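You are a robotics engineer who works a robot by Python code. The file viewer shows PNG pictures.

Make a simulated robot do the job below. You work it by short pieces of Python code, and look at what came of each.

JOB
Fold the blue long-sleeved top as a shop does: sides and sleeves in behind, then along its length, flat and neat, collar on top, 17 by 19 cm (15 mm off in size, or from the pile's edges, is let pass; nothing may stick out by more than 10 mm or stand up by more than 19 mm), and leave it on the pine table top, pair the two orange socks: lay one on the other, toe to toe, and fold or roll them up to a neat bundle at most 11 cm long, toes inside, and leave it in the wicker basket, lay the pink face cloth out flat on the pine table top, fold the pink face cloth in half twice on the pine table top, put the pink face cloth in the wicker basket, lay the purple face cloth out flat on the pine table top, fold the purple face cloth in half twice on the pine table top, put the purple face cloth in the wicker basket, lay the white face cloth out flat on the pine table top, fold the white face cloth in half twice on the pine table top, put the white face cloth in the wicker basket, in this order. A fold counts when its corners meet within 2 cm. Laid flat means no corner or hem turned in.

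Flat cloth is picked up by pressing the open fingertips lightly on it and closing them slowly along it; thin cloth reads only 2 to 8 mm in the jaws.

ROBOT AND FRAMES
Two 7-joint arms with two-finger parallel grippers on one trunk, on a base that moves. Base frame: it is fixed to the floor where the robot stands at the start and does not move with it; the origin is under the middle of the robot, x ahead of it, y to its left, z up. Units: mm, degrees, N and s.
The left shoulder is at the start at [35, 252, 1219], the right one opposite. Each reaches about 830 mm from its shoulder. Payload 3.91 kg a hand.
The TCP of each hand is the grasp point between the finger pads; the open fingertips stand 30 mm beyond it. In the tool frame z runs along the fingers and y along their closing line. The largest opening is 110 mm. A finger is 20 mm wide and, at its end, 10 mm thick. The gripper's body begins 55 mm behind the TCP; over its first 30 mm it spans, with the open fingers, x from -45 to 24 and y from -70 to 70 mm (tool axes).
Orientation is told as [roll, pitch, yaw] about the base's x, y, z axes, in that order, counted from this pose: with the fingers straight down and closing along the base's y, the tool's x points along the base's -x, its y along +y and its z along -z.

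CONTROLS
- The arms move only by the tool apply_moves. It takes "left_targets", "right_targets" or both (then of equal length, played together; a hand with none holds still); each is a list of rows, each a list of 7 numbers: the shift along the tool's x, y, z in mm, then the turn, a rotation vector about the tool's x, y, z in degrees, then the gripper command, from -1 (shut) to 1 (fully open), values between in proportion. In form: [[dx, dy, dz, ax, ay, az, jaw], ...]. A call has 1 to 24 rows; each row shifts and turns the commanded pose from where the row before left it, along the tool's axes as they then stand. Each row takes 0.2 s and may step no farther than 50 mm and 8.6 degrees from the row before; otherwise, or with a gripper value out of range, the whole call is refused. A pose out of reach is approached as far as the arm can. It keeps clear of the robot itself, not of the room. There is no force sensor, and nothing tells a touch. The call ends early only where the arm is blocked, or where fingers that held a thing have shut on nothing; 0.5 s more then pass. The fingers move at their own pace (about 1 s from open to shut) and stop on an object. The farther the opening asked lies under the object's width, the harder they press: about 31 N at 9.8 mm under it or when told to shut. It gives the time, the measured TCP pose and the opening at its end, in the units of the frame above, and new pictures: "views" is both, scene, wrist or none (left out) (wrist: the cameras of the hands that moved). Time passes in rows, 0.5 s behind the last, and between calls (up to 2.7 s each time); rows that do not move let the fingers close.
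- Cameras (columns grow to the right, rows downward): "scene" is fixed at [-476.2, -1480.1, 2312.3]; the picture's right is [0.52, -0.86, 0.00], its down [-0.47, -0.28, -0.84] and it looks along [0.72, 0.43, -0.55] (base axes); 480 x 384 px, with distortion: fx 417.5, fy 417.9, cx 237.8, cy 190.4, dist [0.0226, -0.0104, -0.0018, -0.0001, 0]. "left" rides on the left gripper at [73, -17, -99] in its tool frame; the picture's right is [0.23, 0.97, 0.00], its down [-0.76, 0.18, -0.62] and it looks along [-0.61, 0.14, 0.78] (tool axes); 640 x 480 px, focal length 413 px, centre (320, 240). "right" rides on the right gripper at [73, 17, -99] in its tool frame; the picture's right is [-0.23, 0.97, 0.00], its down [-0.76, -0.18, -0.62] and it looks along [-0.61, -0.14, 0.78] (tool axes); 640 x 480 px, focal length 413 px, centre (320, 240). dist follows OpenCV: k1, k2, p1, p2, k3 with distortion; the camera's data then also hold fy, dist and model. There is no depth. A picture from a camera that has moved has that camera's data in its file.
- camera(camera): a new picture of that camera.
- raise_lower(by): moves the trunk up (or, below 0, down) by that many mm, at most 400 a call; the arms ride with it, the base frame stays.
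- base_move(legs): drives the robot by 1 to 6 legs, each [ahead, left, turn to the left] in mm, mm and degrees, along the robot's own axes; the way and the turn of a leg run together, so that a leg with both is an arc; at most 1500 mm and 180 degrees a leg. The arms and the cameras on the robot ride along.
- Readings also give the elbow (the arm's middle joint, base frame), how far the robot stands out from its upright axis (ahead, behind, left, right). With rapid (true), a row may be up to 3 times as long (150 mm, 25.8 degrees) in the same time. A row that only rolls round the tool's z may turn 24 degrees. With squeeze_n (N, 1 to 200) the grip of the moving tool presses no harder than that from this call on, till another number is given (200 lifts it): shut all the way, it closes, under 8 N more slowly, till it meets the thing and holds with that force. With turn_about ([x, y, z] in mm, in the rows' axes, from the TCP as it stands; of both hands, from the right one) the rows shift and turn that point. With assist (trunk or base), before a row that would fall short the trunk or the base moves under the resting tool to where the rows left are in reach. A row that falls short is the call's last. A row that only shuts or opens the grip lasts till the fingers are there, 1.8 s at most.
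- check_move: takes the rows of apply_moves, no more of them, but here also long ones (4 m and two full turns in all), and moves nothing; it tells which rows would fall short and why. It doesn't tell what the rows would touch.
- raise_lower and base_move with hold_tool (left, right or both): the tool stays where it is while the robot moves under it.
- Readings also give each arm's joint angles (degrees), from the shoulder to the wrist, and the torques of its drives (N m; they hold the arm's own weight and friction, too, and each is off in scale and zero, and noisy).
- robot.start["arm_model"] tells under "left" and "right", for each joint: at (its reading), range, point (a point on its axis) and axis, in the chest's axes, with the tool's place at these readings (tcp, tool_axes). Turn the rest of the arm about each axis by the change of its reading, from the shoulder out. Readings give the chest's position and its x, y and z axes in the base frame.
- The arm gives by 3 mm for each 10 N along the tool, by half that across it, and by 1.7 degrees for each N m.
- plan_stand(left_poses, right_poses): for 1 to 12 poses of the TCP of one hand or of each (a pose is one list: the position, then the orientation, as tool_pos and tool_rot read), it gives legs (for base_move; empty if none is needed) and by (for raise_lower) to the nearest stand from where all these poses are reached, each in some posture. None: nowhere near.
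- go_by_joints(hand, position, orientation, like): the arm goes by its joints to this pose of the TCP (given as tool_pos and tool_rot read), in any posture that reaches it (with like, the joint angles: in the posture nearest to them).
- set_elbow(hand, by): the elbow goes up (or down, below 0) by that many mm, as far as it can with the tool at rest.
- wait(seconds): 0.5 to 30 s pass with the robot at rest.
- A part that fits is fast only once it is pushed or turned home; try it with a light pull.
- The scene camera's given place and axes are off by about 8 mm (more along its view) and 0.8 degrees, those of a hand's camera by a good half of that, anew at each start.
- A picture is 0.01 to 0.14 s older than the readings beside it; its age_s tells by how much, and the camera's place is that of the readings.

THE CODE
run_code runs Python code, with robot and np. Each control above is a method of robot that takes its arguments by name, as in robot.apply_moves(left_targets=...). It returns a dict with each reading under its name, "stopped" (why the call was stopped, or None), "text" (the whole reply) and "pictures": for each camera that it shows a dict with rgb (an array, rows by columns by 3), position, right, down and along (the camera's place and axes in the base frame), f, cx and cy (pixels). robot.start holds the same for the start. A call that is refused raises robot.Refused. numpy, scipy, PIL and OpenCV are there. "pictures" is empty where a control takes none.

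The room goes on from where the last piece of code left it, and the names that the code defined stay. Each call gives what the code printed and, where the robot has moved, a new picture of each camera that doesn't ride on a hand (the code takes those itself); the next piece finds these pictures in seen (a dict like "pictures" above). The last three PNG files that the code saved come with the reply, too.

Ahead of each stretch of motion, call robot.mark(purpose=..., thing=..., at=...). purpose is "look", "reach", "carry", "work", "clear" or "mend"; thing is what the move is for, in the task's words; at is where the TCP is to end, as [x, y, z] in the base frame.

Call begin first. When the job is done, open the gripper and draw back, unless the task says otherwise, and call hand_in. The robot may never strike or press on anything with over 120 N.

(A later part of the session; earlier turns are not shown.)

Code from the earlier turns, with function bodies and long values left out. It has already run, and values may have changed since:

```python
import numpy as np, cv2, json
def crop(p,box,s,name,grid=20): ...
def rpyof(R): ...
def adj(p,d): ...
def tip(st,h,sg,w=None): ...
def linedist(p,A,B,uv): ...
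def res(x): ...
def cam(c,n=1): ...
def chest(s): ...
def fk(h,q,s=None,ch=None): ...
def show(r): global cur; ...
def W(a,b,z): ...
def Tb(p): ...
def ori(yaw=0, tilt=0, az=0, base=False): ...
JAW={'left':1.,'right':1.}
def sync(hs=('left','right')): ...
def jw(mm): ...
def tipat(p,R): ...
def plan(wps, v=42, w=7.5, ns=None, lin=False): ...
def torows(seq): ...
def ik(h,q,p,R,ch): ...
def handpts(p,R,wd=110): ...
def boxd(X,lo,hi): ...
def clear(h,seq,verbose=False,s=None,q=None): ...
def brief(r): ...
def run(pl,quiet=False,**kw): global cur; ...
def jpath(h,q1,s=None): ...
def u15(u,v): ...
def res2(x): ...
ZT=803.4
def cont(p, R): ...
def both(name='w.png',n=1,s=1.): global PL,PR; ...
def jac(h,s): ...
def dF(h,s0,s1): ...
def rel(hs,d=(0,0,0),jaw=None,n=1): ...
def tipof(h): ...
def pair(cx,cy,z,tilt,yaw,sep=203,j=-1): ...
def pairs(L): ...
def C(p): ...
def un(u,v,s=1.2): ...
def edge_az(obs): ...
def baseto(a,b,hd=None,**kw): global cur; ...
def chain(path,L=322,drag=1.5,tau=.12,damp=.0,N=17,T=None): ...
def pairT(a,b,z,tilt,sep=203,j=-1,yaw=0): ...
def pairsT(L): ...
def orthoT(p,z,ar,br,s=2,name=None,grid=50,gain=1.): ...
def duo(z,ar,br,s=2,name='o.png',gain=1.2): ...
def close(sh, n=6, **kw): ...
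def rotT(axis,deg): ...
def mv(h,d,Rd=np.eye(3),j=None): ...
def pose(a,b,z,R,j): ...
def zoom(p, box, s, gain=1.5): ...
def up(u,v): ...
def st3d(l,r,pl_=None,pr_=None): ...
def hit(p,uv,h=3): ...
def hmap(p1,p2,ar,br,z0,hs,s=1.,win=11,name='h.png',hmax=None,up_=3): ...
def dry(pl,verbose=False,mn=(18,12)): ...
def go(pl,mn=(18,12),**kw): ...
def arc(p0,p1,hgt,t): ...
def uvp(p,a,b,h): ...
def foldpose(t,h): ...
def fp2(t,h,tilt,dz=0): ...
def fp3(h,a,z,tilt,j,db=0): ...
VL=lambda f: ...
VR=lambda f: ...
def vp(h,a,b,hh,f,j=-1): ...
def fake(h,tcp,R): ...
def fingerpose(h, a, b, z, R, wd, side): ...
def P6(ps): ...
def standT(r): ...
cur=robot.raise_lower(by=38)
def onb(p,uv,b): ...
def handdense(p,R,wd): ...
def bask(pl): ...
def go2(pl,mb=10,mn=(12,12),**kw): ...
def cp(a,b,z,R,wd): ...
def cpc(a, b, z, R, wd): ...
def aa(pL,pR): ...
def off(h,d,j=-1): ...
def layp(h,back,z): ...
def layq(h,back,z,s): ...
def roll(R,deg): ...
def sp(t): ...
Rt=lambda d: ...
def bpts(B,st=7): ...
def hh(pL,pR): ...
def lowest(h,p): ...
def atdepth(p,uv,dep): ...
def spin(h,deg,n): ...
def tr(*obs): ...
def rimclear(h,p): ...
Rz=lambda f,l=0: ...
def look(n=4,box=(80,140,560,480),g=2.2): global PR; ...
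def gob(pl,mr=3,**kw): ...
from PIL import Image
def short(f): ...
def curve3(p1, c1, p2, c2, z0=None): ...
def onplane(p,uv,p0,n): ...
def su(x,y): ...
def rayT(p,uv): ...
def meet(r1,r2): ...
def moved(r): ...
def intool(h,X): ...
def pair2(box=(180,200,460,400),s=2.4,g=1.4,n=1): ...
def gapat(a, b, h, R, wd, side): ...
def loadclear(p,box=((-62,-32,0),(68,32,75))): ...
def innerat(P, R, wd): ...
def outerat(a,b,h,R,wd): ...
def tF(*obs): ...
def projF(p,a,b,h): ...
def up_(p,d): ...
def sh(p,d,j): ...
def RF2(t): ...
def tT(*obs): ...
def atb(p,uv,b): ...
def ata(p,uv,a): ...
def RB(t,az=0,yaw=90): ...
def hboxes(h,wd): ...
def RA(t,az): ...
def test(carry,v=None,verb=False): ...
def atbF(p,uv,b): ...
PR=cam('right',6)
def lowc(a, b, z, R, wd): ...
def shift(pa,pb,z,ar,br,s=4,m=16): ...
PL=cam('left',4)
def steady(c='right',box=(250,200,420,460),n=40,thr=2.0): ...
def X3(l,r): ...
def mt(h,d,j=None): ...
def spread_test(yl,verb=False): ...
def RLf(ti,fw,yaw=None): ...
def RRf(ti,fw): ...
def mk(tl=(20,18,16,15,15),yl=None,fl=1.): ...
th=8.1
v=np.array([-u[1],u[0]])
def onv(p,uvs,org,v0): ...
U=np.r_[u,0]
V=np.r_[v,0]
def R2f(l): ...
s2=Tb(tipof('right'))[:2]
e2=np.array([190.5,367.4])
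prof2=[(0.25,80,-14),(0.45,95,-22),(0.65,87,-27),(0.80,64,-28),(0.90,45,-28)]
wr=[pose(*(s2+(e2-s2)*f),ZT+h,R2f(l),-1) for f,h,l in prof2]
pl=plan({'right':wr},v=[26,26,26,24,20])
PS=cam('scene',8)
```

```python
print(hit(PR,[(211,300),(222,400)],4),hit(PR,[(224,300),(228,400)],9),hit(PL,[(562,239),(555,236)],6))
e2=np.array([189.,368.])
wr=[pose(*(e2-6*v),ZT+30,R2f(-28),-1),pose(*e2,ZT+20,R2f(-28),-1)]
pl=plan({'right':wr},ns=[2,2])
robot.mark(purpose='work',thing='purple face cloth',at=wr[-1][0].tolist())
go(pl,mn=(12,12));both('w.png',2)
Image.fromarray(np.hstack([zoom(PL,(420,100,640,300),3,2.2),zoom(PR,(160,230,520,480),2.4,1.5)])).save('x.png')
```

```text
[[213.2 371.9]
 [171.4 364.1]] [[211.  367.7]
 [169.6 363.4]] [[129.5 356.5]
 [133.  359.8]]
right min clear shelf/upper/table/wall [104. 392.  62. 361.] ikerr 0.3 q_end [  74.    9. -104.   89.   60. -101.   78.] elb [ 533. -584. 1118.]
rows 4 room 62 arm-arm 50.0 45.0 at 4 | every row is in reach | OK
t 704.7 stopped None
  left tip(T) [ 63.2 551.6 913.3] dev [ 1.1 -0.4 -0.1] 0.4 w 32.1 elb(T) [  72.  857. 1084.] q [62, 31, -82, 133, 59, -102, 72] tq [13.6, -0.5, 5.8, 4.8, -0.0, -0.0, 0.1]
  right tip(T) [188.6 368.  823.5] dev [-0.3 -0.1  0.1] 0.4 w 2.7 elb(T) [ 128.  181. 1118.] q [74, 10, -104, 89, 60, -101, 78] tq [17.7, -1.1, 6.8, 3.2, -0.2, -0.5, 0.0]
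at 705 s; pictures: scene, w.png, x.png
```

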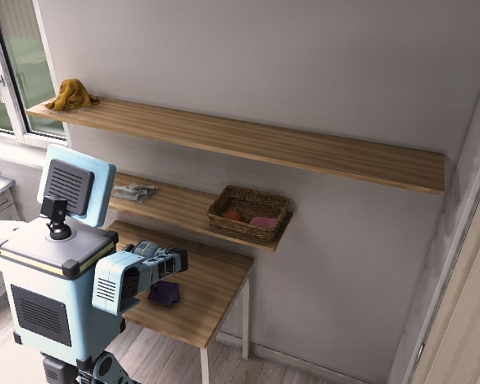

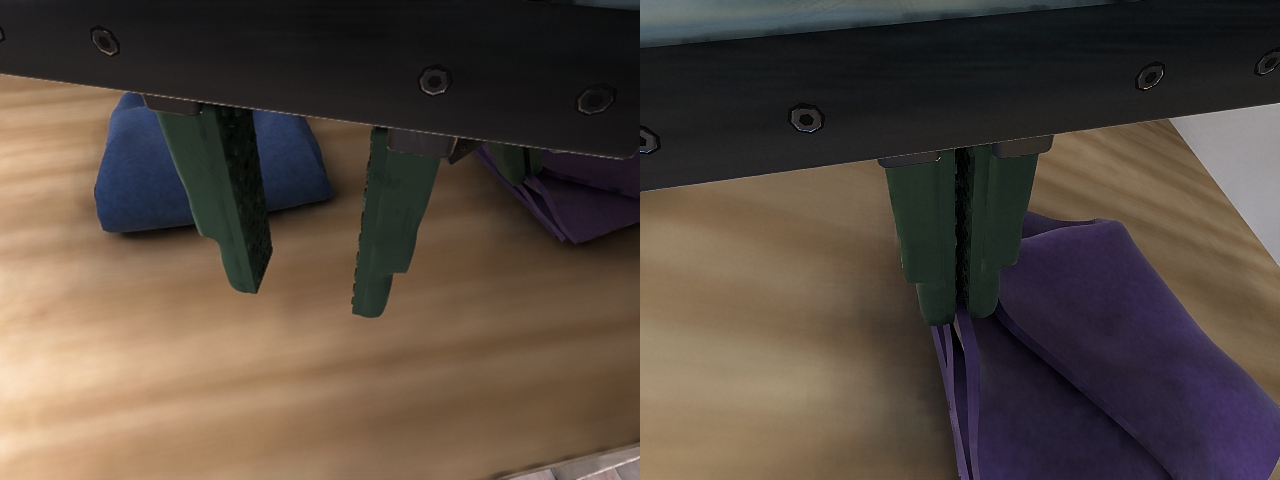

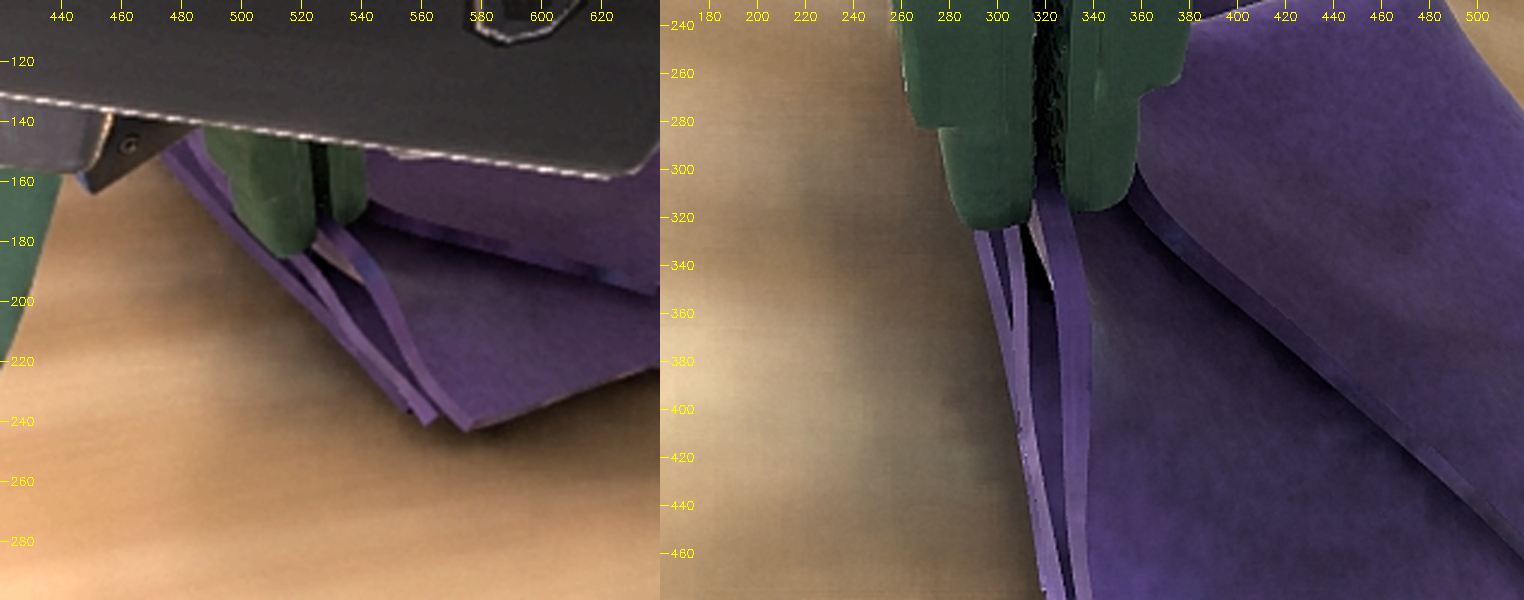

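```python
print(hit(PL,[(576,241)],11))
t2=Tb(tipof('right'))
Rh=ori(40,0,0)
wr=[pose(*(t2+3*V+2.5*U),R2f(-28),-1),pose(*(t2+15*V+2.5*U),R2f(-28),jw(26)),pose(*(t2+18*V+[0,0,36]),R2f(-24),jw(28)),
    pose(160,315,ZT+80,ori(24,12,th-90),jw(32)),pose(125,248,ZT+62,Rh,jw(32))]
pl=plan({'right':wr},ns=[1,4,2,3,3])
robot.mark(purpose='mend',thing='purple face cloth',at=wr[-1][0].tolist())
go(pl,mn=(12,12));both('w.png',2);duo(ZT+6,(70,300),(170,420),2.6,gain=1.6)
```

```text
[[122.6 352.8]]
right min clear shelf/upper/table/wall [104. 385.  62. 364.] ikerr 0.1 q_end [ 75.  52. -99. 125.  63. -77.  37.] elb [ 473. -814. 1166.]
rows 13 room 62 arm-arm 45.0 17.0 at 7 | every row is in reach | OK
t 707.8 stopped None
  left tip(T) [ 63.  551.6 913.3] dev [ 0.9 -0.3 -0.1] 0.4 w 32.1 elb(T) [  72.  857. 1084.] q [61, 31, -82, 133, 59, -102, 72] tq [13.9, -1.0, 5.7, 4.7, -0.0, -0.1, 0.1]
  right tip(T) [125.5 247.3 865.7] dev [ 0.3 -0.8  0.3] 0.4 w 32.1 elb(T) [  36.  -37. 1171.] q [76, 52, -100, 125, 63, -76, 38] tq [14.3, 2.8, 6.7, 2.9, 0.1, -0.1, 0.0]
at 708 s; pictures: scene, w.png, o.png
```

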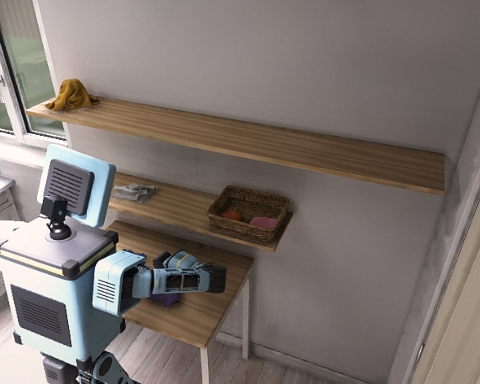

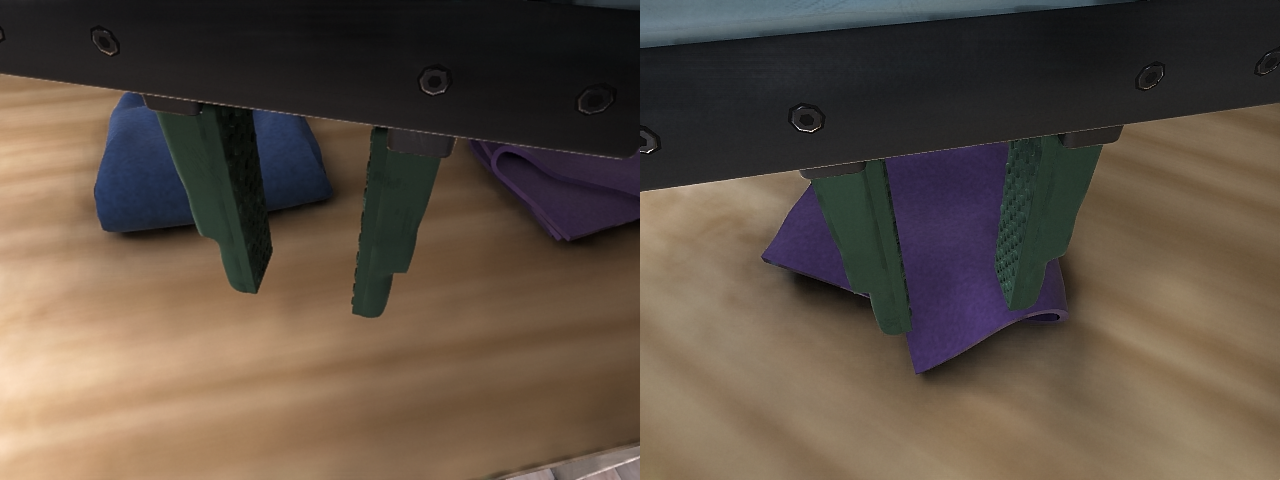

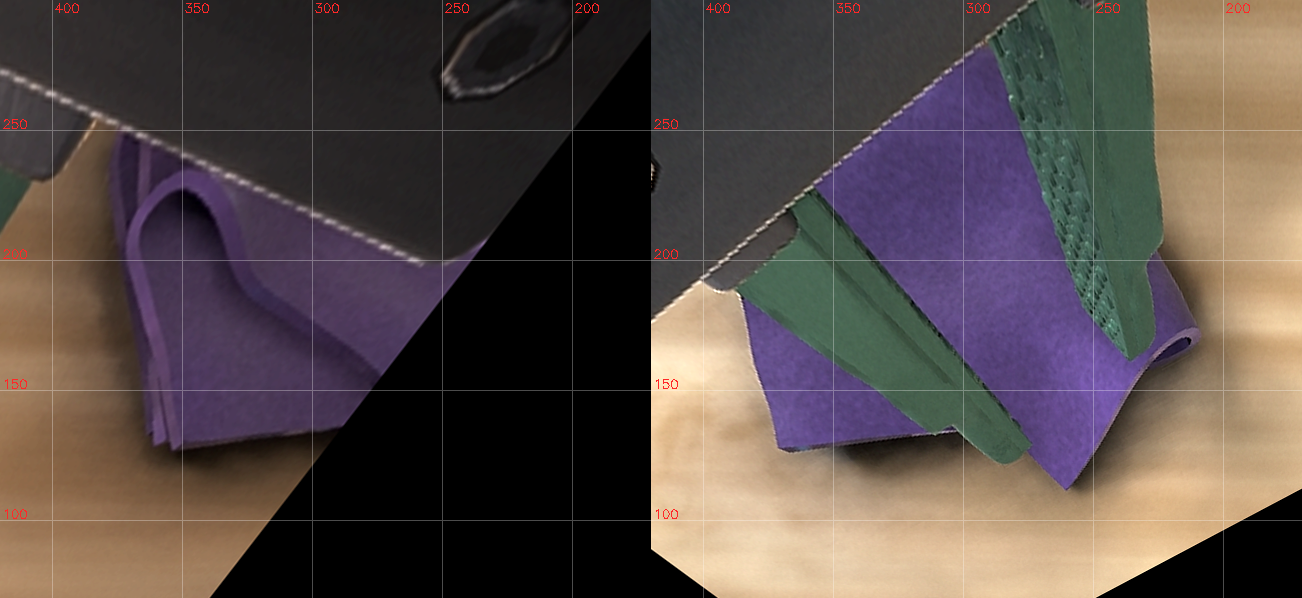

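```python
PRa=PR;PLa=PL
print(hit(PR,[(276,373)],4),hit(PR,[(276,373)],10))
Rc=ori(95,2,5);uc=np.array([np.cos(np.radians(5)),np.sin(np.radians(5))])
Cc=np.array([112.,260.]);gc=Cc+1*uc
pR=cpc(*gc,ZT-0.5,Rc,28);hR=up_(pR,(0,0,24))
pl=plan({'right':[hR]},w=8.3)
robot.mark(purpose='mend',thing='purple face cloth',at=hR[0].tolist())
go(pl,mn=(12,12));both('w.png',2)
Image.fromarray(zoom(PR,(160,150,560,450),3,1.6)).save('x.png')
```

```text
[[112.6 261. ]] [[110.9 259.4]]
right min clear shelf/upper/table/wall [144. 401. 107. 398.] ikerr 0.2 q_end [  78.   48. -111.  124.   56.  -70.  -10.] elb [ 488. -795. 1168.]
rows 7 room 107 arm-arm 146.0 142.0 at 2 | every row is in reach | OK
t 709.6 stopped None
  left tip(T) [ 63.1 551.5 913.4] dev [ 1.  -0.4 -0. ] 0.4 w 32.1 elb(T) [  72.  857. 1084.] q [62, 31, -82, 133, 59, -102, 72] tq [13.6, -0.3, 5.6, 4.7, 0.0, -0.0, 0.1]
  right tip(T) [114.3 259.3 827.8] dev [ 1.2 -0.8  0.2] 0.3 w 29.1 elb(T) [  51.  -21. 1167.] q [78, 48, -110, 124, 56, -70, -10] tq [14.3, 3.3, 6.3, 3.9, -0.1, -0.0, 0.1]
at 710 s; pictures: scene, w.png, x.png
```

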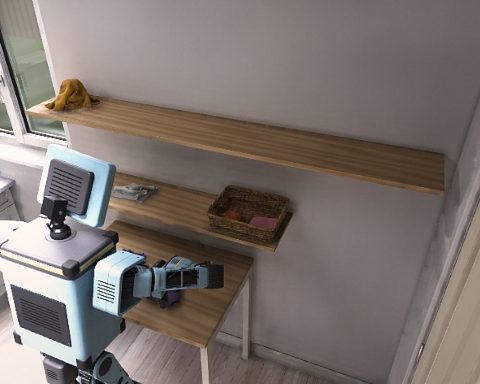

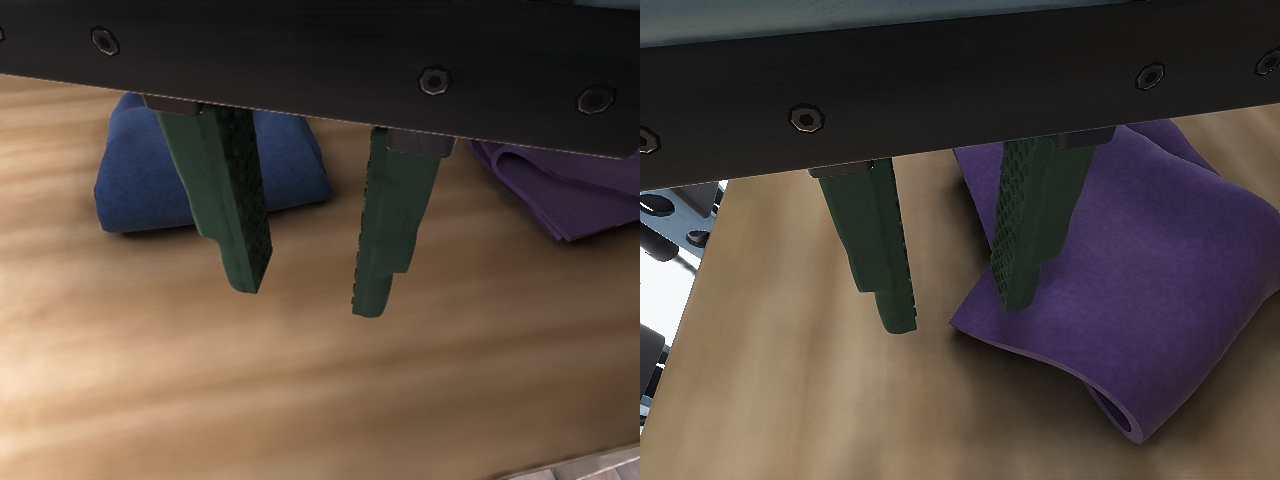

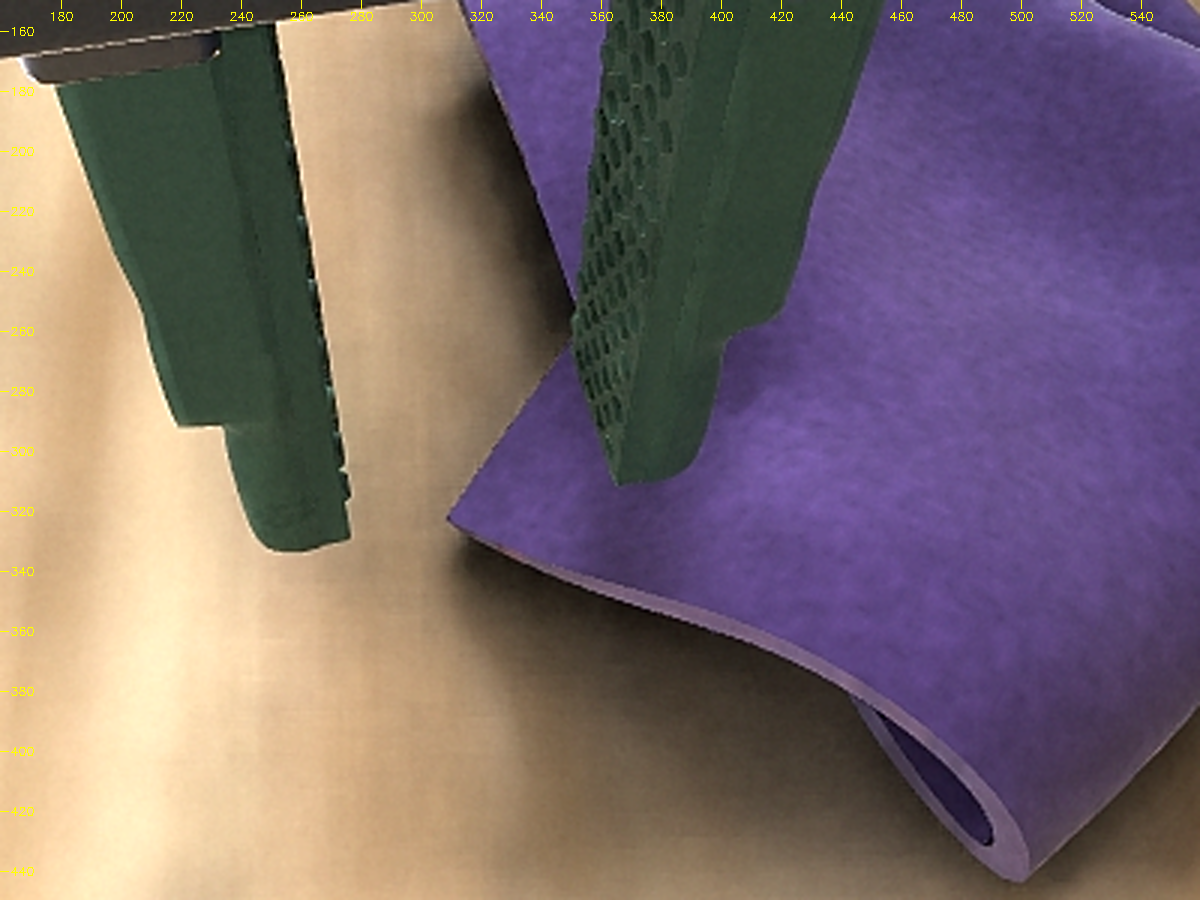

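```python
print('corner',tT((PRa,(276,373)),(PR,(309,322))))
print('loop',tT((PRa,(427,316)),(PR,(501,441))))
for h in (8,12,16): print(h,hit(PR,[(313,150),(335,205),(352,250),(350,263)],h).tolist())
Image.fromarray(np.hstack([orthoT(p,ZT+12,(90,200),(190,330),4.5,gain=1.6,grid=20) for p in (PRa,PR)])).save('o.png')
```

```text
corner (array([113.8, 262.1,   0.5]), [0.3, 0.3])
loop (array([171.7, 209.4,   6.5]), [0.2, 0.2])
8 [[126.9, 360.8], [132.7, 319.1], [136.1, 291.4], [134.0, 284.5]]
12 [[126.2, 355.9], [131.8, 315.3], [135.2, 288.4], [133.1, 281.7]]
16 [[125.5, 351.0], [131.0, 311.6], [134.2, 285.4], [132.2, 278.9]]
at 710 s; pictures: o.png
```

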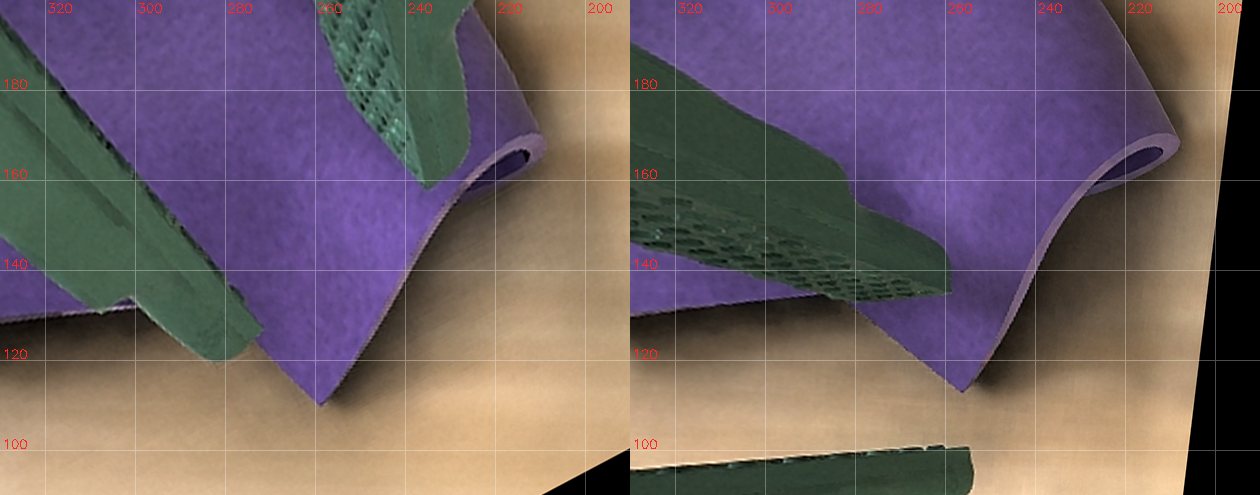

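```python
gc=np.array([112.,261.3])
pR=cpc(*gc,ZT-0.8,Rc,29);pR=(pR[0],pR[1],JAW['right'])
robot.mark(purpose='mend',thing='purple face cloth',at=pR[0].tolist())
go(plan({'right':[pR]},ns=[3]),mn=(12,12))
p0=cam('right');Image.fromarray(zoom(p0,(180,200,460,420),4,1.5)).save('x.png')
```

```text
right min clear shelf/upper/table/wall [174. 403.  82. 421.] ikerr 0.1 q_end [  75.   46. -111.  121.   53.  -68.  -10.] elb [ 488. -789. 1154.]
rows 3 room 82 arm-arm 161.0 159.0 at 3 | every row is in reach | OK
t 710.6 stopped None
  left tip(T) [ 62.9 551.6 913.4] dev [ 0.8 -0.3 -0. ] 0.4 w 32.1 elb(T) [  72.  857. 1084.] q [62, 31, -82, 133, 59, -102, 72] tq [13.2, -0.5, 5.6, 4.4, -0.0, 0.1, 0.1]
  right tip(T) [113.2 260.9 805.4] dev [ 0.9 -0.4  2. ] 0.5 w 29.4 elb(T) [  55.  -14. 1157.] q [76, 46, -112, 121, 53, -67, -9] tq [11.4, 3.0, 4.2, 3.0, 0.2, 0.1, 0.0]
at 711 s; pictures: scene, x.png
```

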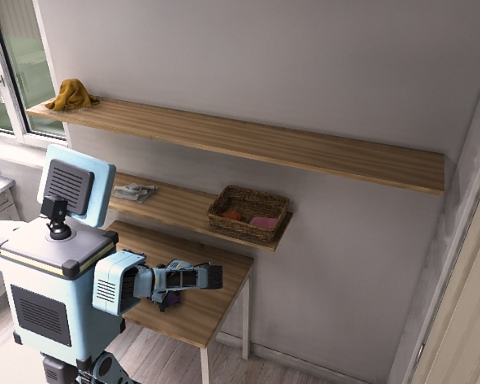

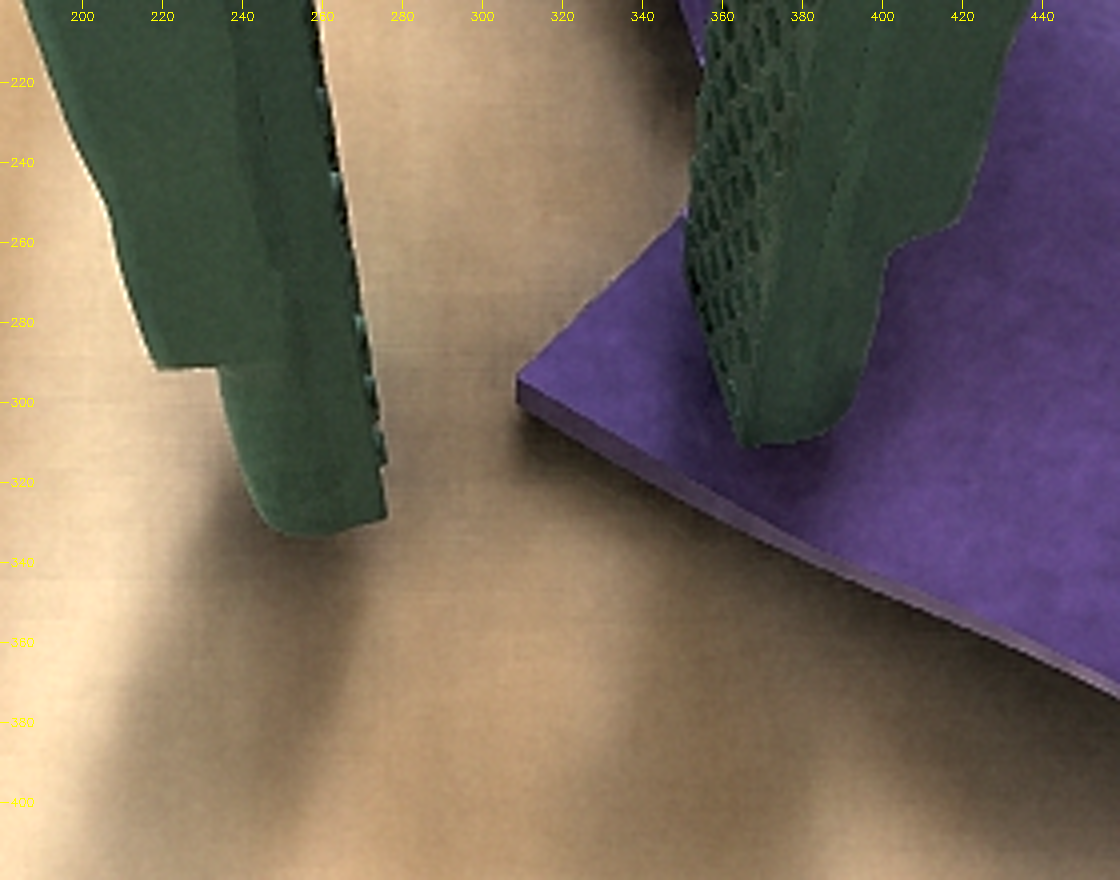

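```python
close({'right':np.r_[11.5*uc,0]},7);both('w.png',2)
Image.fromarray(zoom(PR,(200,200,460,420),4,1.6)).save('x.png')
```

```text
t 712.3 stopped None
  left tip(T) [ 62.9 551.7 913.3] dev [ 0.8 -0.2 -0.1] 0.4 w 32.1 elb(T) [  72.  857. 1084.] q [62, 31, -82, 133, 59, -102, 72] tq [13.7, -0.3, 5.6, 4.7, 0.0, -0.0, 0.1]
  right tip(T) [122.5 261.8 804. ] dev [-0.9 -0.5  0.6] 0.2 w 2.4 elb(T) [  58.  -11. 1158.] q [77, 46, -112, 119, 55, -67, -11] tq [14.6, 2.7, 6.1, 2.2, -0.3, 0.0, -0.0]
at 712 s; pictures: scene, w.png, x.png
```

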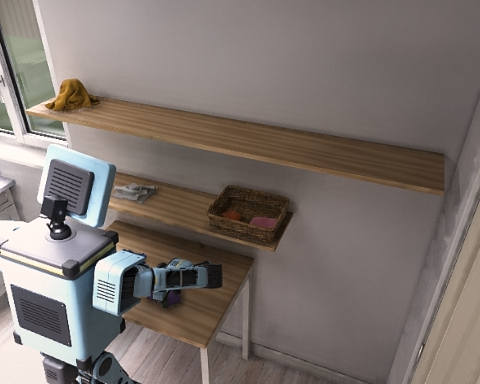

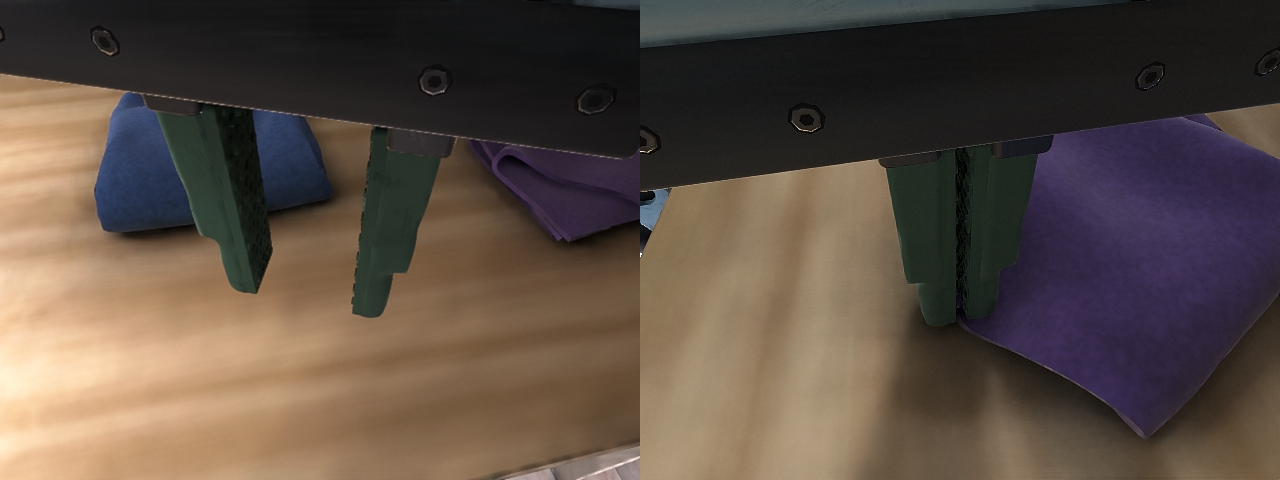

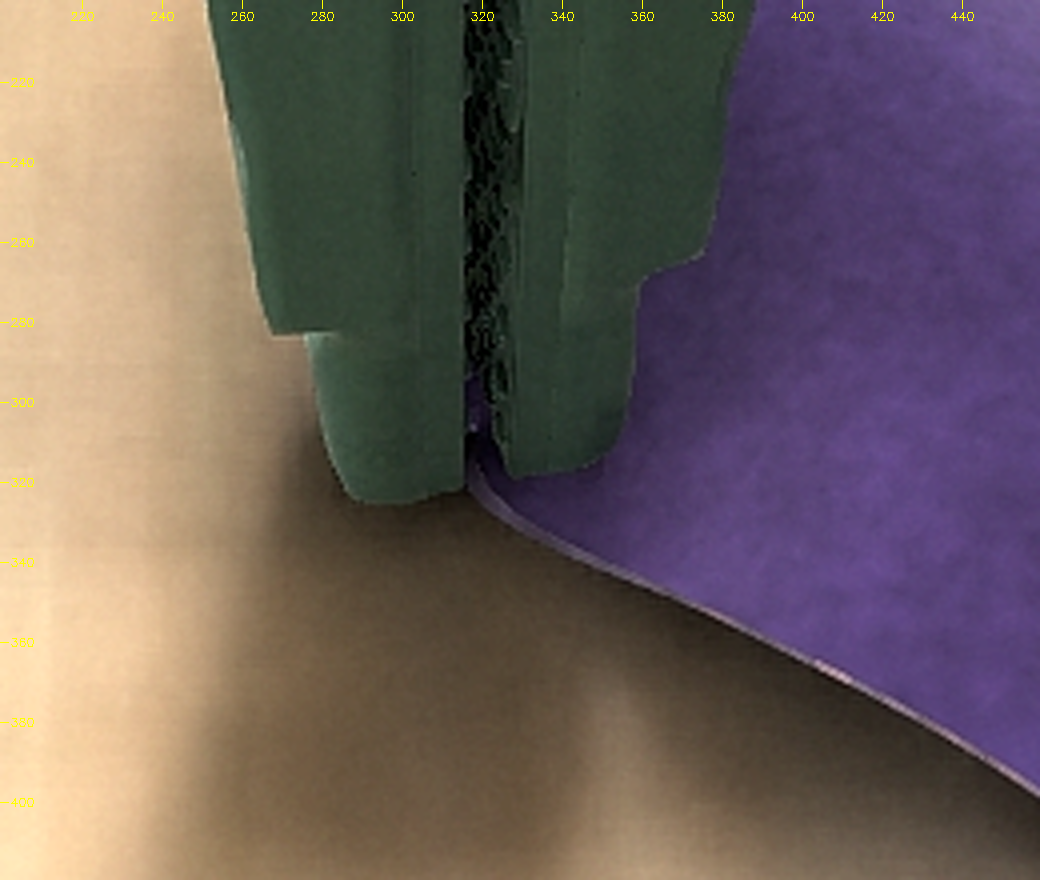

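```python
def R3(yaw,l): return ori(yaw,l,yaw-90)
wr=[pose(124,266,ZT+26,R3(92,6),-1),pose(135,296,ZT+56,R3(79,12),-1),pose(156,335,ZT+62,R3(62,16),-1)]
pl=plan({'right':wr},ns=[2,2,3])
robot.mark(purpose='mend',thing='purple face cloth',at=wr[-1][0].tolist())
go(pl,mn=(12,12));both('w.png',2)
Image.fromarray(np.hstack([zoom(PL,(420,100,640,300),3,2.2),zoom(PR,(160,130,640,480),1.715,1.5)[:600]])).save('x.png')
```

```text
right min clear shelf/upper/table/wall [151. 397.  82. 387.] ikerr 0.1 q_end [  76.   31. -102.  122.   48.  -90.   34.] elb [ 525. -708. 1139.]
rows 7 room 92 arm-arm 160.0 45.0 at 7 | every row is in reach | OK
t: 713.8
left_tool_pos: [414.9, -227.8, 943.3]
left_tool_rot: [0.0, -0.2, -16.2]
left_gripper_width: 32.1
left_joint angles: [61.5, 30.7, -82.0, 132.9, 59.2, -102.0, 72.0]
left_joint torques: [13.15, 0.09, 5.59, 4.56, 0.01, 0.06, 0.05]
left_elbow: [379.0, 75.1, 1083.9]
right_tool_pos: [522.8, -447.6, 892.3]
right_tool_rot: [-14.1, 0.4, 79.2]
right_gripper_width: 0.0
right_joint angles: [76.7, 36.3, -104.4, 125.3, 47.5, -85.2, 25.1]
right_joint torques: [14.73, 1.86, 6.72, 3.78, -0.27, -0.19, -0.03]
right_elbow: [517.1, -736.0, 1148.8]
right joints allow a turn about the tool's z of: [200.0, -220.0]
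trunk travel left (down, up): [-512.0, 3.0]
robot x, y, heading: [185.9, -352.3, 8.3]
stands out: [360.0, 280.0, 460.0, 490.0]
chest position: [174.2, -355.9, 1260.9]
chest axes: [[0.9807, 0.1447, -0.1318], [-0.1461, 0.9893, -0.0004], [0.1303, 0.0196, 0.9913]]
stopped in row 6 (right hand): the held thing left the tool; the commanded pose is now the measured one
t 713.8 stopped stopped in row 6 (right hand): the held thing left the tool; the commanded pose is now the measured one
  left tip(T) [ 63.4 551.9 913.3] dev [ 1.3 -0.1 -0.1] 0.4 w 32.1 elb(T) [  72.  857. 1084.] q [62, 31, -82, 133, 59, -102, 72] tq [13.2, 0.1, 5.6, 4.6, 0.0, 0.1, 0.0]
  right tip(T) [144.6 316.1 863.2] dev [-10.9 -20.2  -1.9] 9.0 w 0.0 elb(T) [  90.   34. 1149.] q [77, 36, -104, 125, 48, -85, 25] tq [14.7, 1.9, 6.7, 3.8, -0.3, -0.2, -0.0]
at 714 s; pictures: scene, w.png, x.png
```

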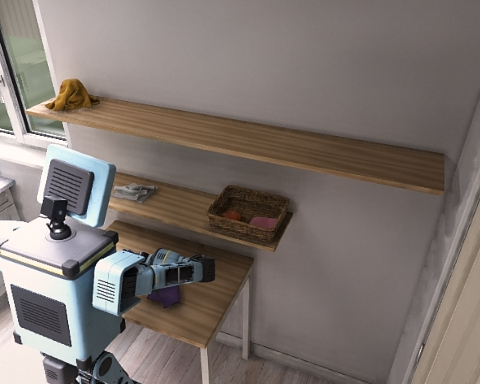

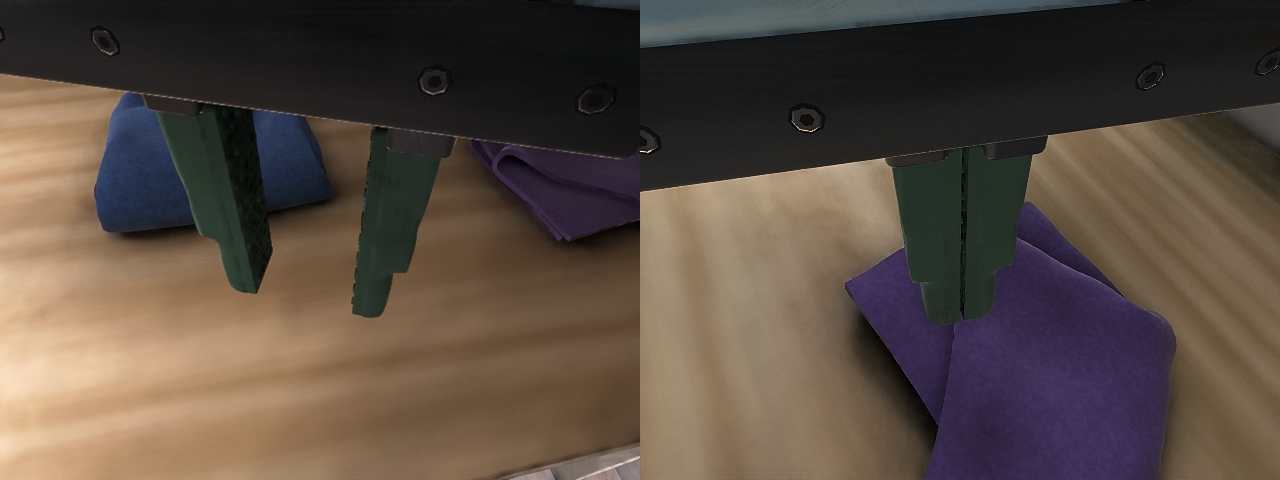

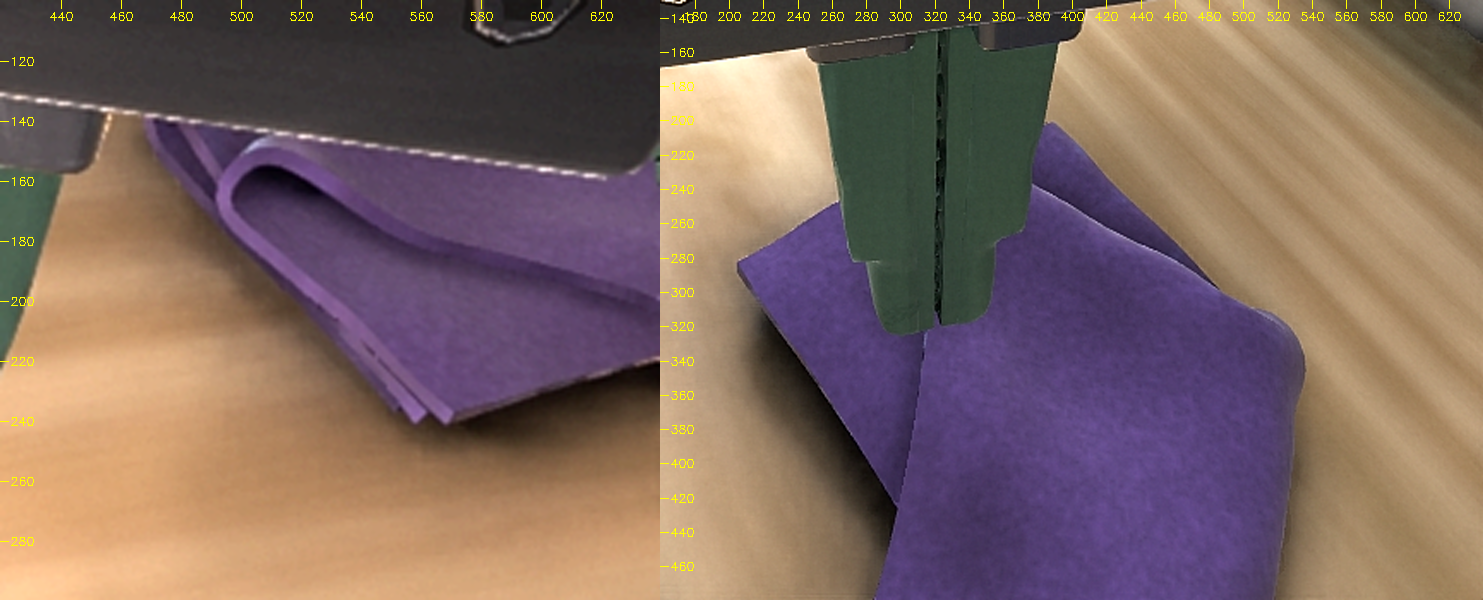

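```python
sync(('right',));PRb=PR
Image.fromarray(orthoT(PR,ZT+12,(90,320),(170,420),3,gain=1.6)).save('o.png')
hR=up_(cpc(112,261,ZT,Rc,36),(0,0,28))
pl=plan({'right':[pose(125,282,ZT+52,R3(84,7),jw(24)),hR]},ns=[2,3])
robot.mark(purpose='mend',thing='purple face cloth',at=hR[0].tolist())
go(pl,mn=(12,12));both('w.png',2)
Image.fromarray(orthoT(PR,ZT+4,(80,200),(190,330),5,gain=1.6,grid=20)).save('x.png')
```

```text
right min clear shelf/upper/table/wall [163. 395. 111. 399.] ikerr 0.1 q_end [  79.   48. -111.  125.   56.  -70.  -10.] elb [ 488. -796. 1170.]
rows 5 room 111 arm-arm 77.0 110.0 at 0 | every row is in reach | OK
t 715.2 stopped None
  left tip(T) [ 63.3 551.8 913.3] dev [ 1.2 -0.2 -0.1] 0.4 w 32.1 elb(T) [  72.  857. 1084.] q [62, 31, -82, 133, 59, -102, 72] tq [13.9, -0.7, 5.8, 4.8, 0.0, -0.0, 0.1]
  right tip(T) [112.5 260.7 832.5] dev [ 0.5 -0.4  0.2] 0.2 w 36.0 elb(T) [  51.  -22. 1168.] q [78, 48, -110, 125, 56, -70, -10] tq [13.8, 3.3, 6.2, 3.8, -0.1, 0.0, 0.0]
at 715 s; pictures: scene, o.png, w.png, x.png
```

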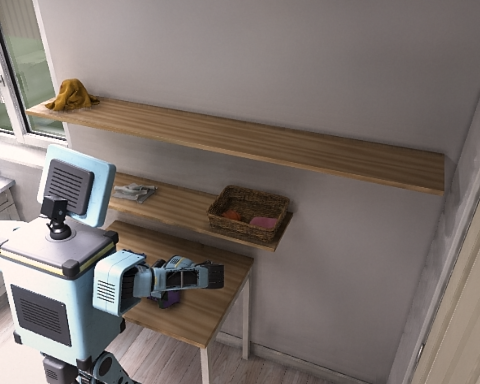

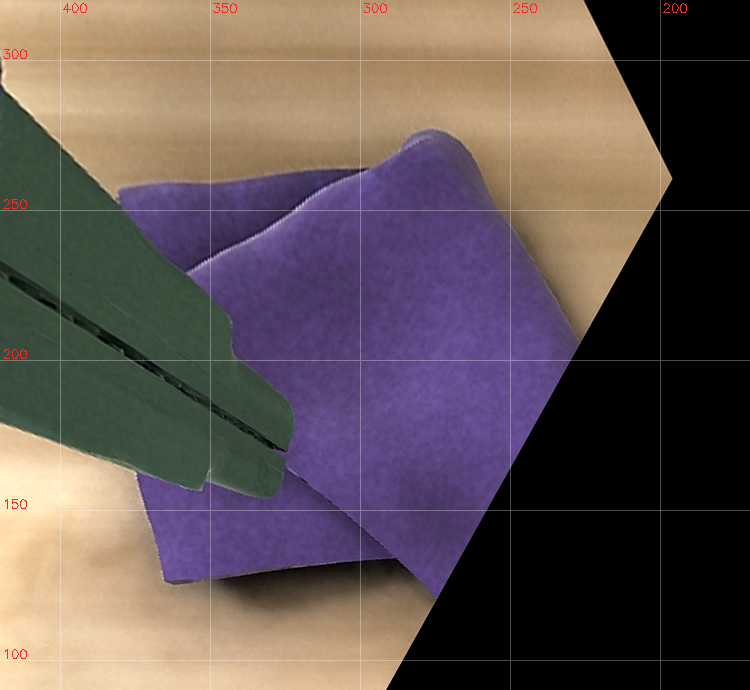

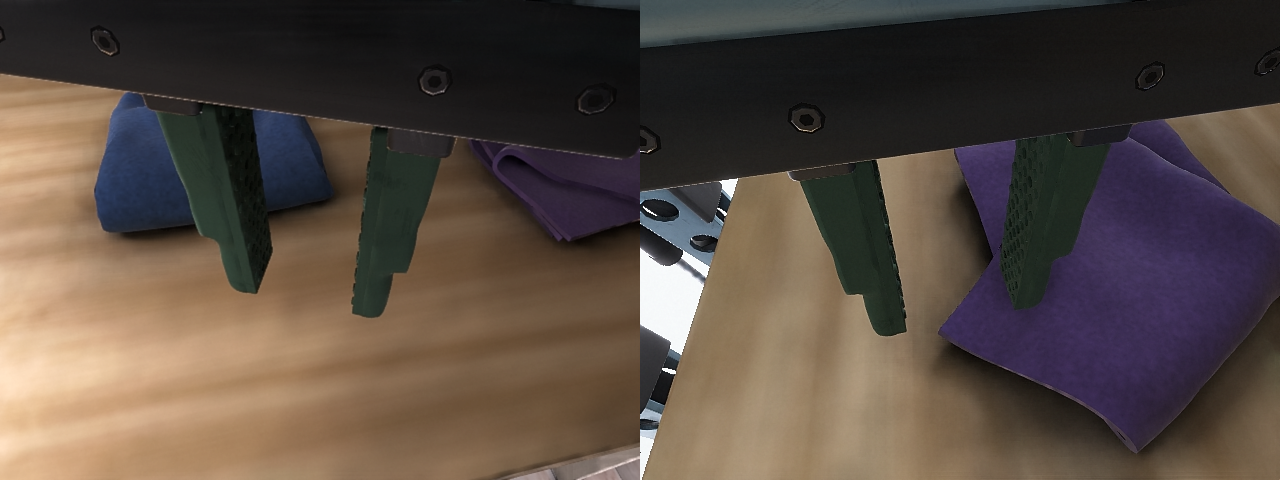

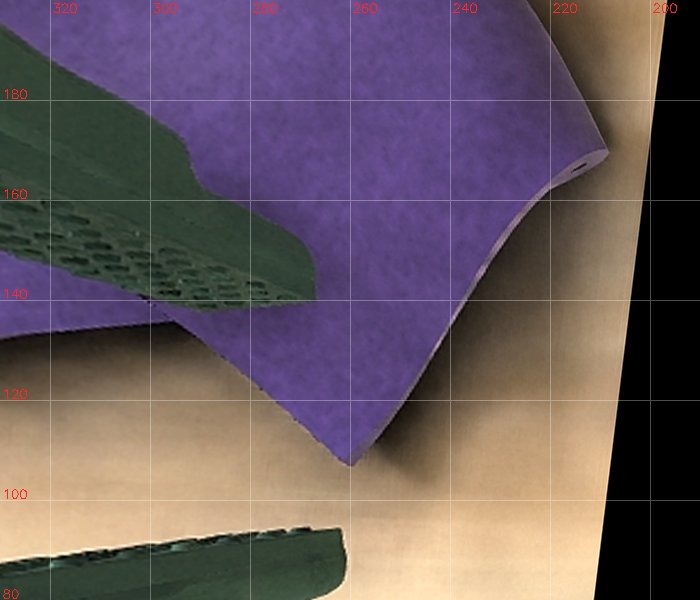

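```python
Rc=ori(95,1,5)
gc=np.array([113.3,261.8])
pR=cpc(*gc,ZT-1.8,Rc,30)
robot.mark(purpose='mend',thing='purple face cloth',at=pR[0].tolist())
go(plan({'right':[pR]},ns=[3]),mn=(12,12))
p0=cam('right')
run(plan({'right':[sh(pR,np.r_[6.5*uc,0],jw(15))]},ns=[3]))
p1=cam('right')
Image.fromarray(np.hstack([zoom(p,(220,220,420,380),3.4,1.6) for p in (p0,p1)])).save('x.png')
```

```text
right min clear shelf/upper/table/wall [173. 403.  82. 419.] ikerr 0.2 q_end [  75.   46. -111.  120.   55.  -68.  -11.] elb [ 488. -788. 1153.]
rows 3 room 82 arm-arm 160.0 159.0 at 2 | every row is in reach | OK
t 716.2 stopped None
  left tip(T) [ 62.9 551.5 913. ] dev [ 0.8 -0.4 -0.4] 0.4 w 32.1 elb(T) [  72.  857. 1084.] q [61, 31, -82, 133, 59, -102, 72] tq [13.3, 0.2, 5.6, 4.5, -0.0, 0.0, 0.1]
  right tip(T) [114.8 262.2 806.1] dev [1.3 0.2 4.1] 0.6 w 29.4 elb(T) [  52.  -15. 1154.] q [75, 47, -110, 120, 55, -68, -11] tq [10.5, 2.7, 3.0, 2.8, 0.3, 0.1, -0.0]
t 717.1 stopped None
  left tip(T) [ 62.9 551.7 913.2] dev [ 0.8 -0.2 -0.2] 0.4 w 32.1 elb(T) [  72.  857. 1084.] q [61, 31, -82, 133, 59, -102, 72] tq [13.6, -0.4, 5.7, 4.5, 0.0, 0.0, 0.1]
  right tip(T) [120.5 262.6 805.9] dev [0.4 0.1 3.9] 0.7 w 12.3 elb(T) [  57.  -11. 1158.] q [76, 46, -111, 120, 55, -67, -11] tq [11.9, 2.0, 4.1, 1.5, -0.1, 0.2, 0.0]
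at 717 s; pictures: scene, x.png
```

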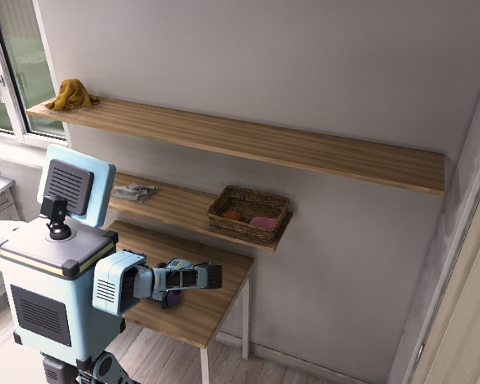

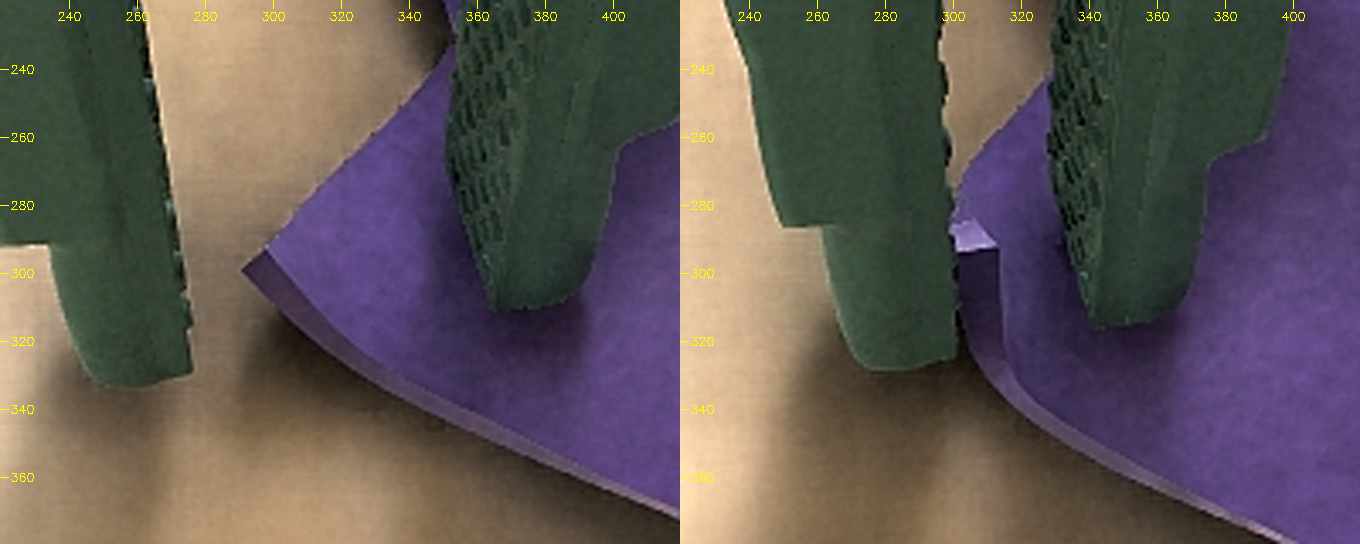

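```python
close({'right':np.r_[3*uc,0]},3);p1=cam('right')
Image.fromarray(zoom(p1,(220,220,420,380),4,1.8)).save('y.png')
if cur['right_gripper_width']>2.2:
    wr=[pose(124,265,ZT+22,R3(93,5),-1),pose(131,285,ZT+48,R3(84,11),-1)]
    go(plan({'right':wr},ns=[2,3]),mn=(12,12));both('w.png',2)
    Image.fromarray(np.hstack([zoom(PL,(420,100,640,300),3,2.2),zoom(PR,(160,130,640,480),1.715,1.5)[:600]])).save('x.png')
```

```text
t 718.0 stopped None
  left tip(T) [ 62.9 551.8 913.1] dev [ 0.9 -0.1 -0.3] 0.4 w 32.1 elb(T) [  72.  857. 1084.] q [61, 31, -82, 133, 59, -102, 72] tq [14.0, -0.4, 5.8, 4.8, 0.0, -0.0, 0.1]
  right tip(T) [123.3 262.8 805.7] dev [0.1 0.1 3.7] 0.9 w 2.1 elb(T) [  57.  -11. 1158.] q [76, 46, -111, 119, 56, -67, -12] tq [11.4, 3.2, 3.6, 1.6, 0.2, -0.1, -0.1]
at 718 s; pictures: scene, y.png
```

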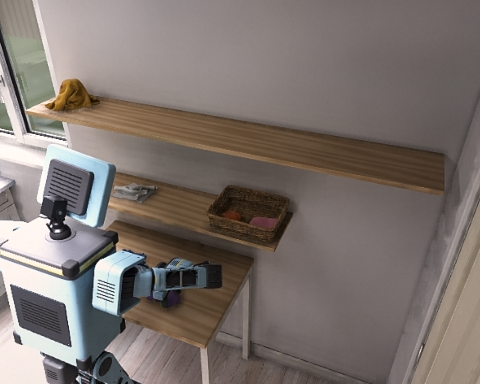

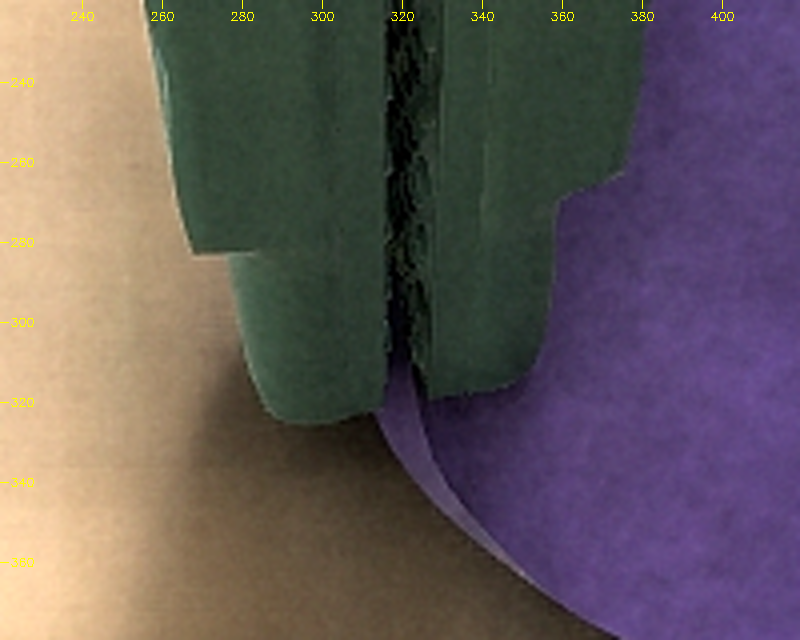

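```python
wr=[pose(125,266,ZT+22,R3(93,5),-1),pose(133,286,ZT+46,R3(84,11),-1)]
go(plan({'right':wr},ns=[3,3]),mn=(12,12));both('w.png',2)
Image.fromarray(np.hstack([zoom(PL,(420,100,640,300),3,2.2),zoom(PR,(160,130,640,480),1.715,1.5)[:600]])).save('x.png')
```

```text
right min clear shelf/upper/table/wall [168. 401.  82. 410.] ikerr 0.2 q_end [  77.   44. -108.  127.   47.  -77.    9.] elb [ 498. -775. 1160.]
rows 6 room 88 arm-arm 161.0 128.0 at 6 | every row is in reach | OK
t 719.8 stopped None
  left tip(T) [ 63.4 551.5 913.3] dev [ 1.3 -0.5 -0.1] 0.4 w 32.1 elb(T) [  72.  857. 1084.] q [62, 31, -82, 133, 59, -102, 72] tq [13.5, -0.2, 5.7, 4.7, 0.0, -0.0, 0.1]
  right tip(T) [133.3 286.1 849.6] dev [0.2 0.1 0.2] 0.3 w 2.1 elb(T) [  64.   -3. 1157.] q [77, 44, -107, 127, 46, -77, 9] tq [14.0, 1.8, 6.3, 3.2, -0.3, -0.2, 0.0]
at 720 s; pictures: scene, w.png, x.png
```

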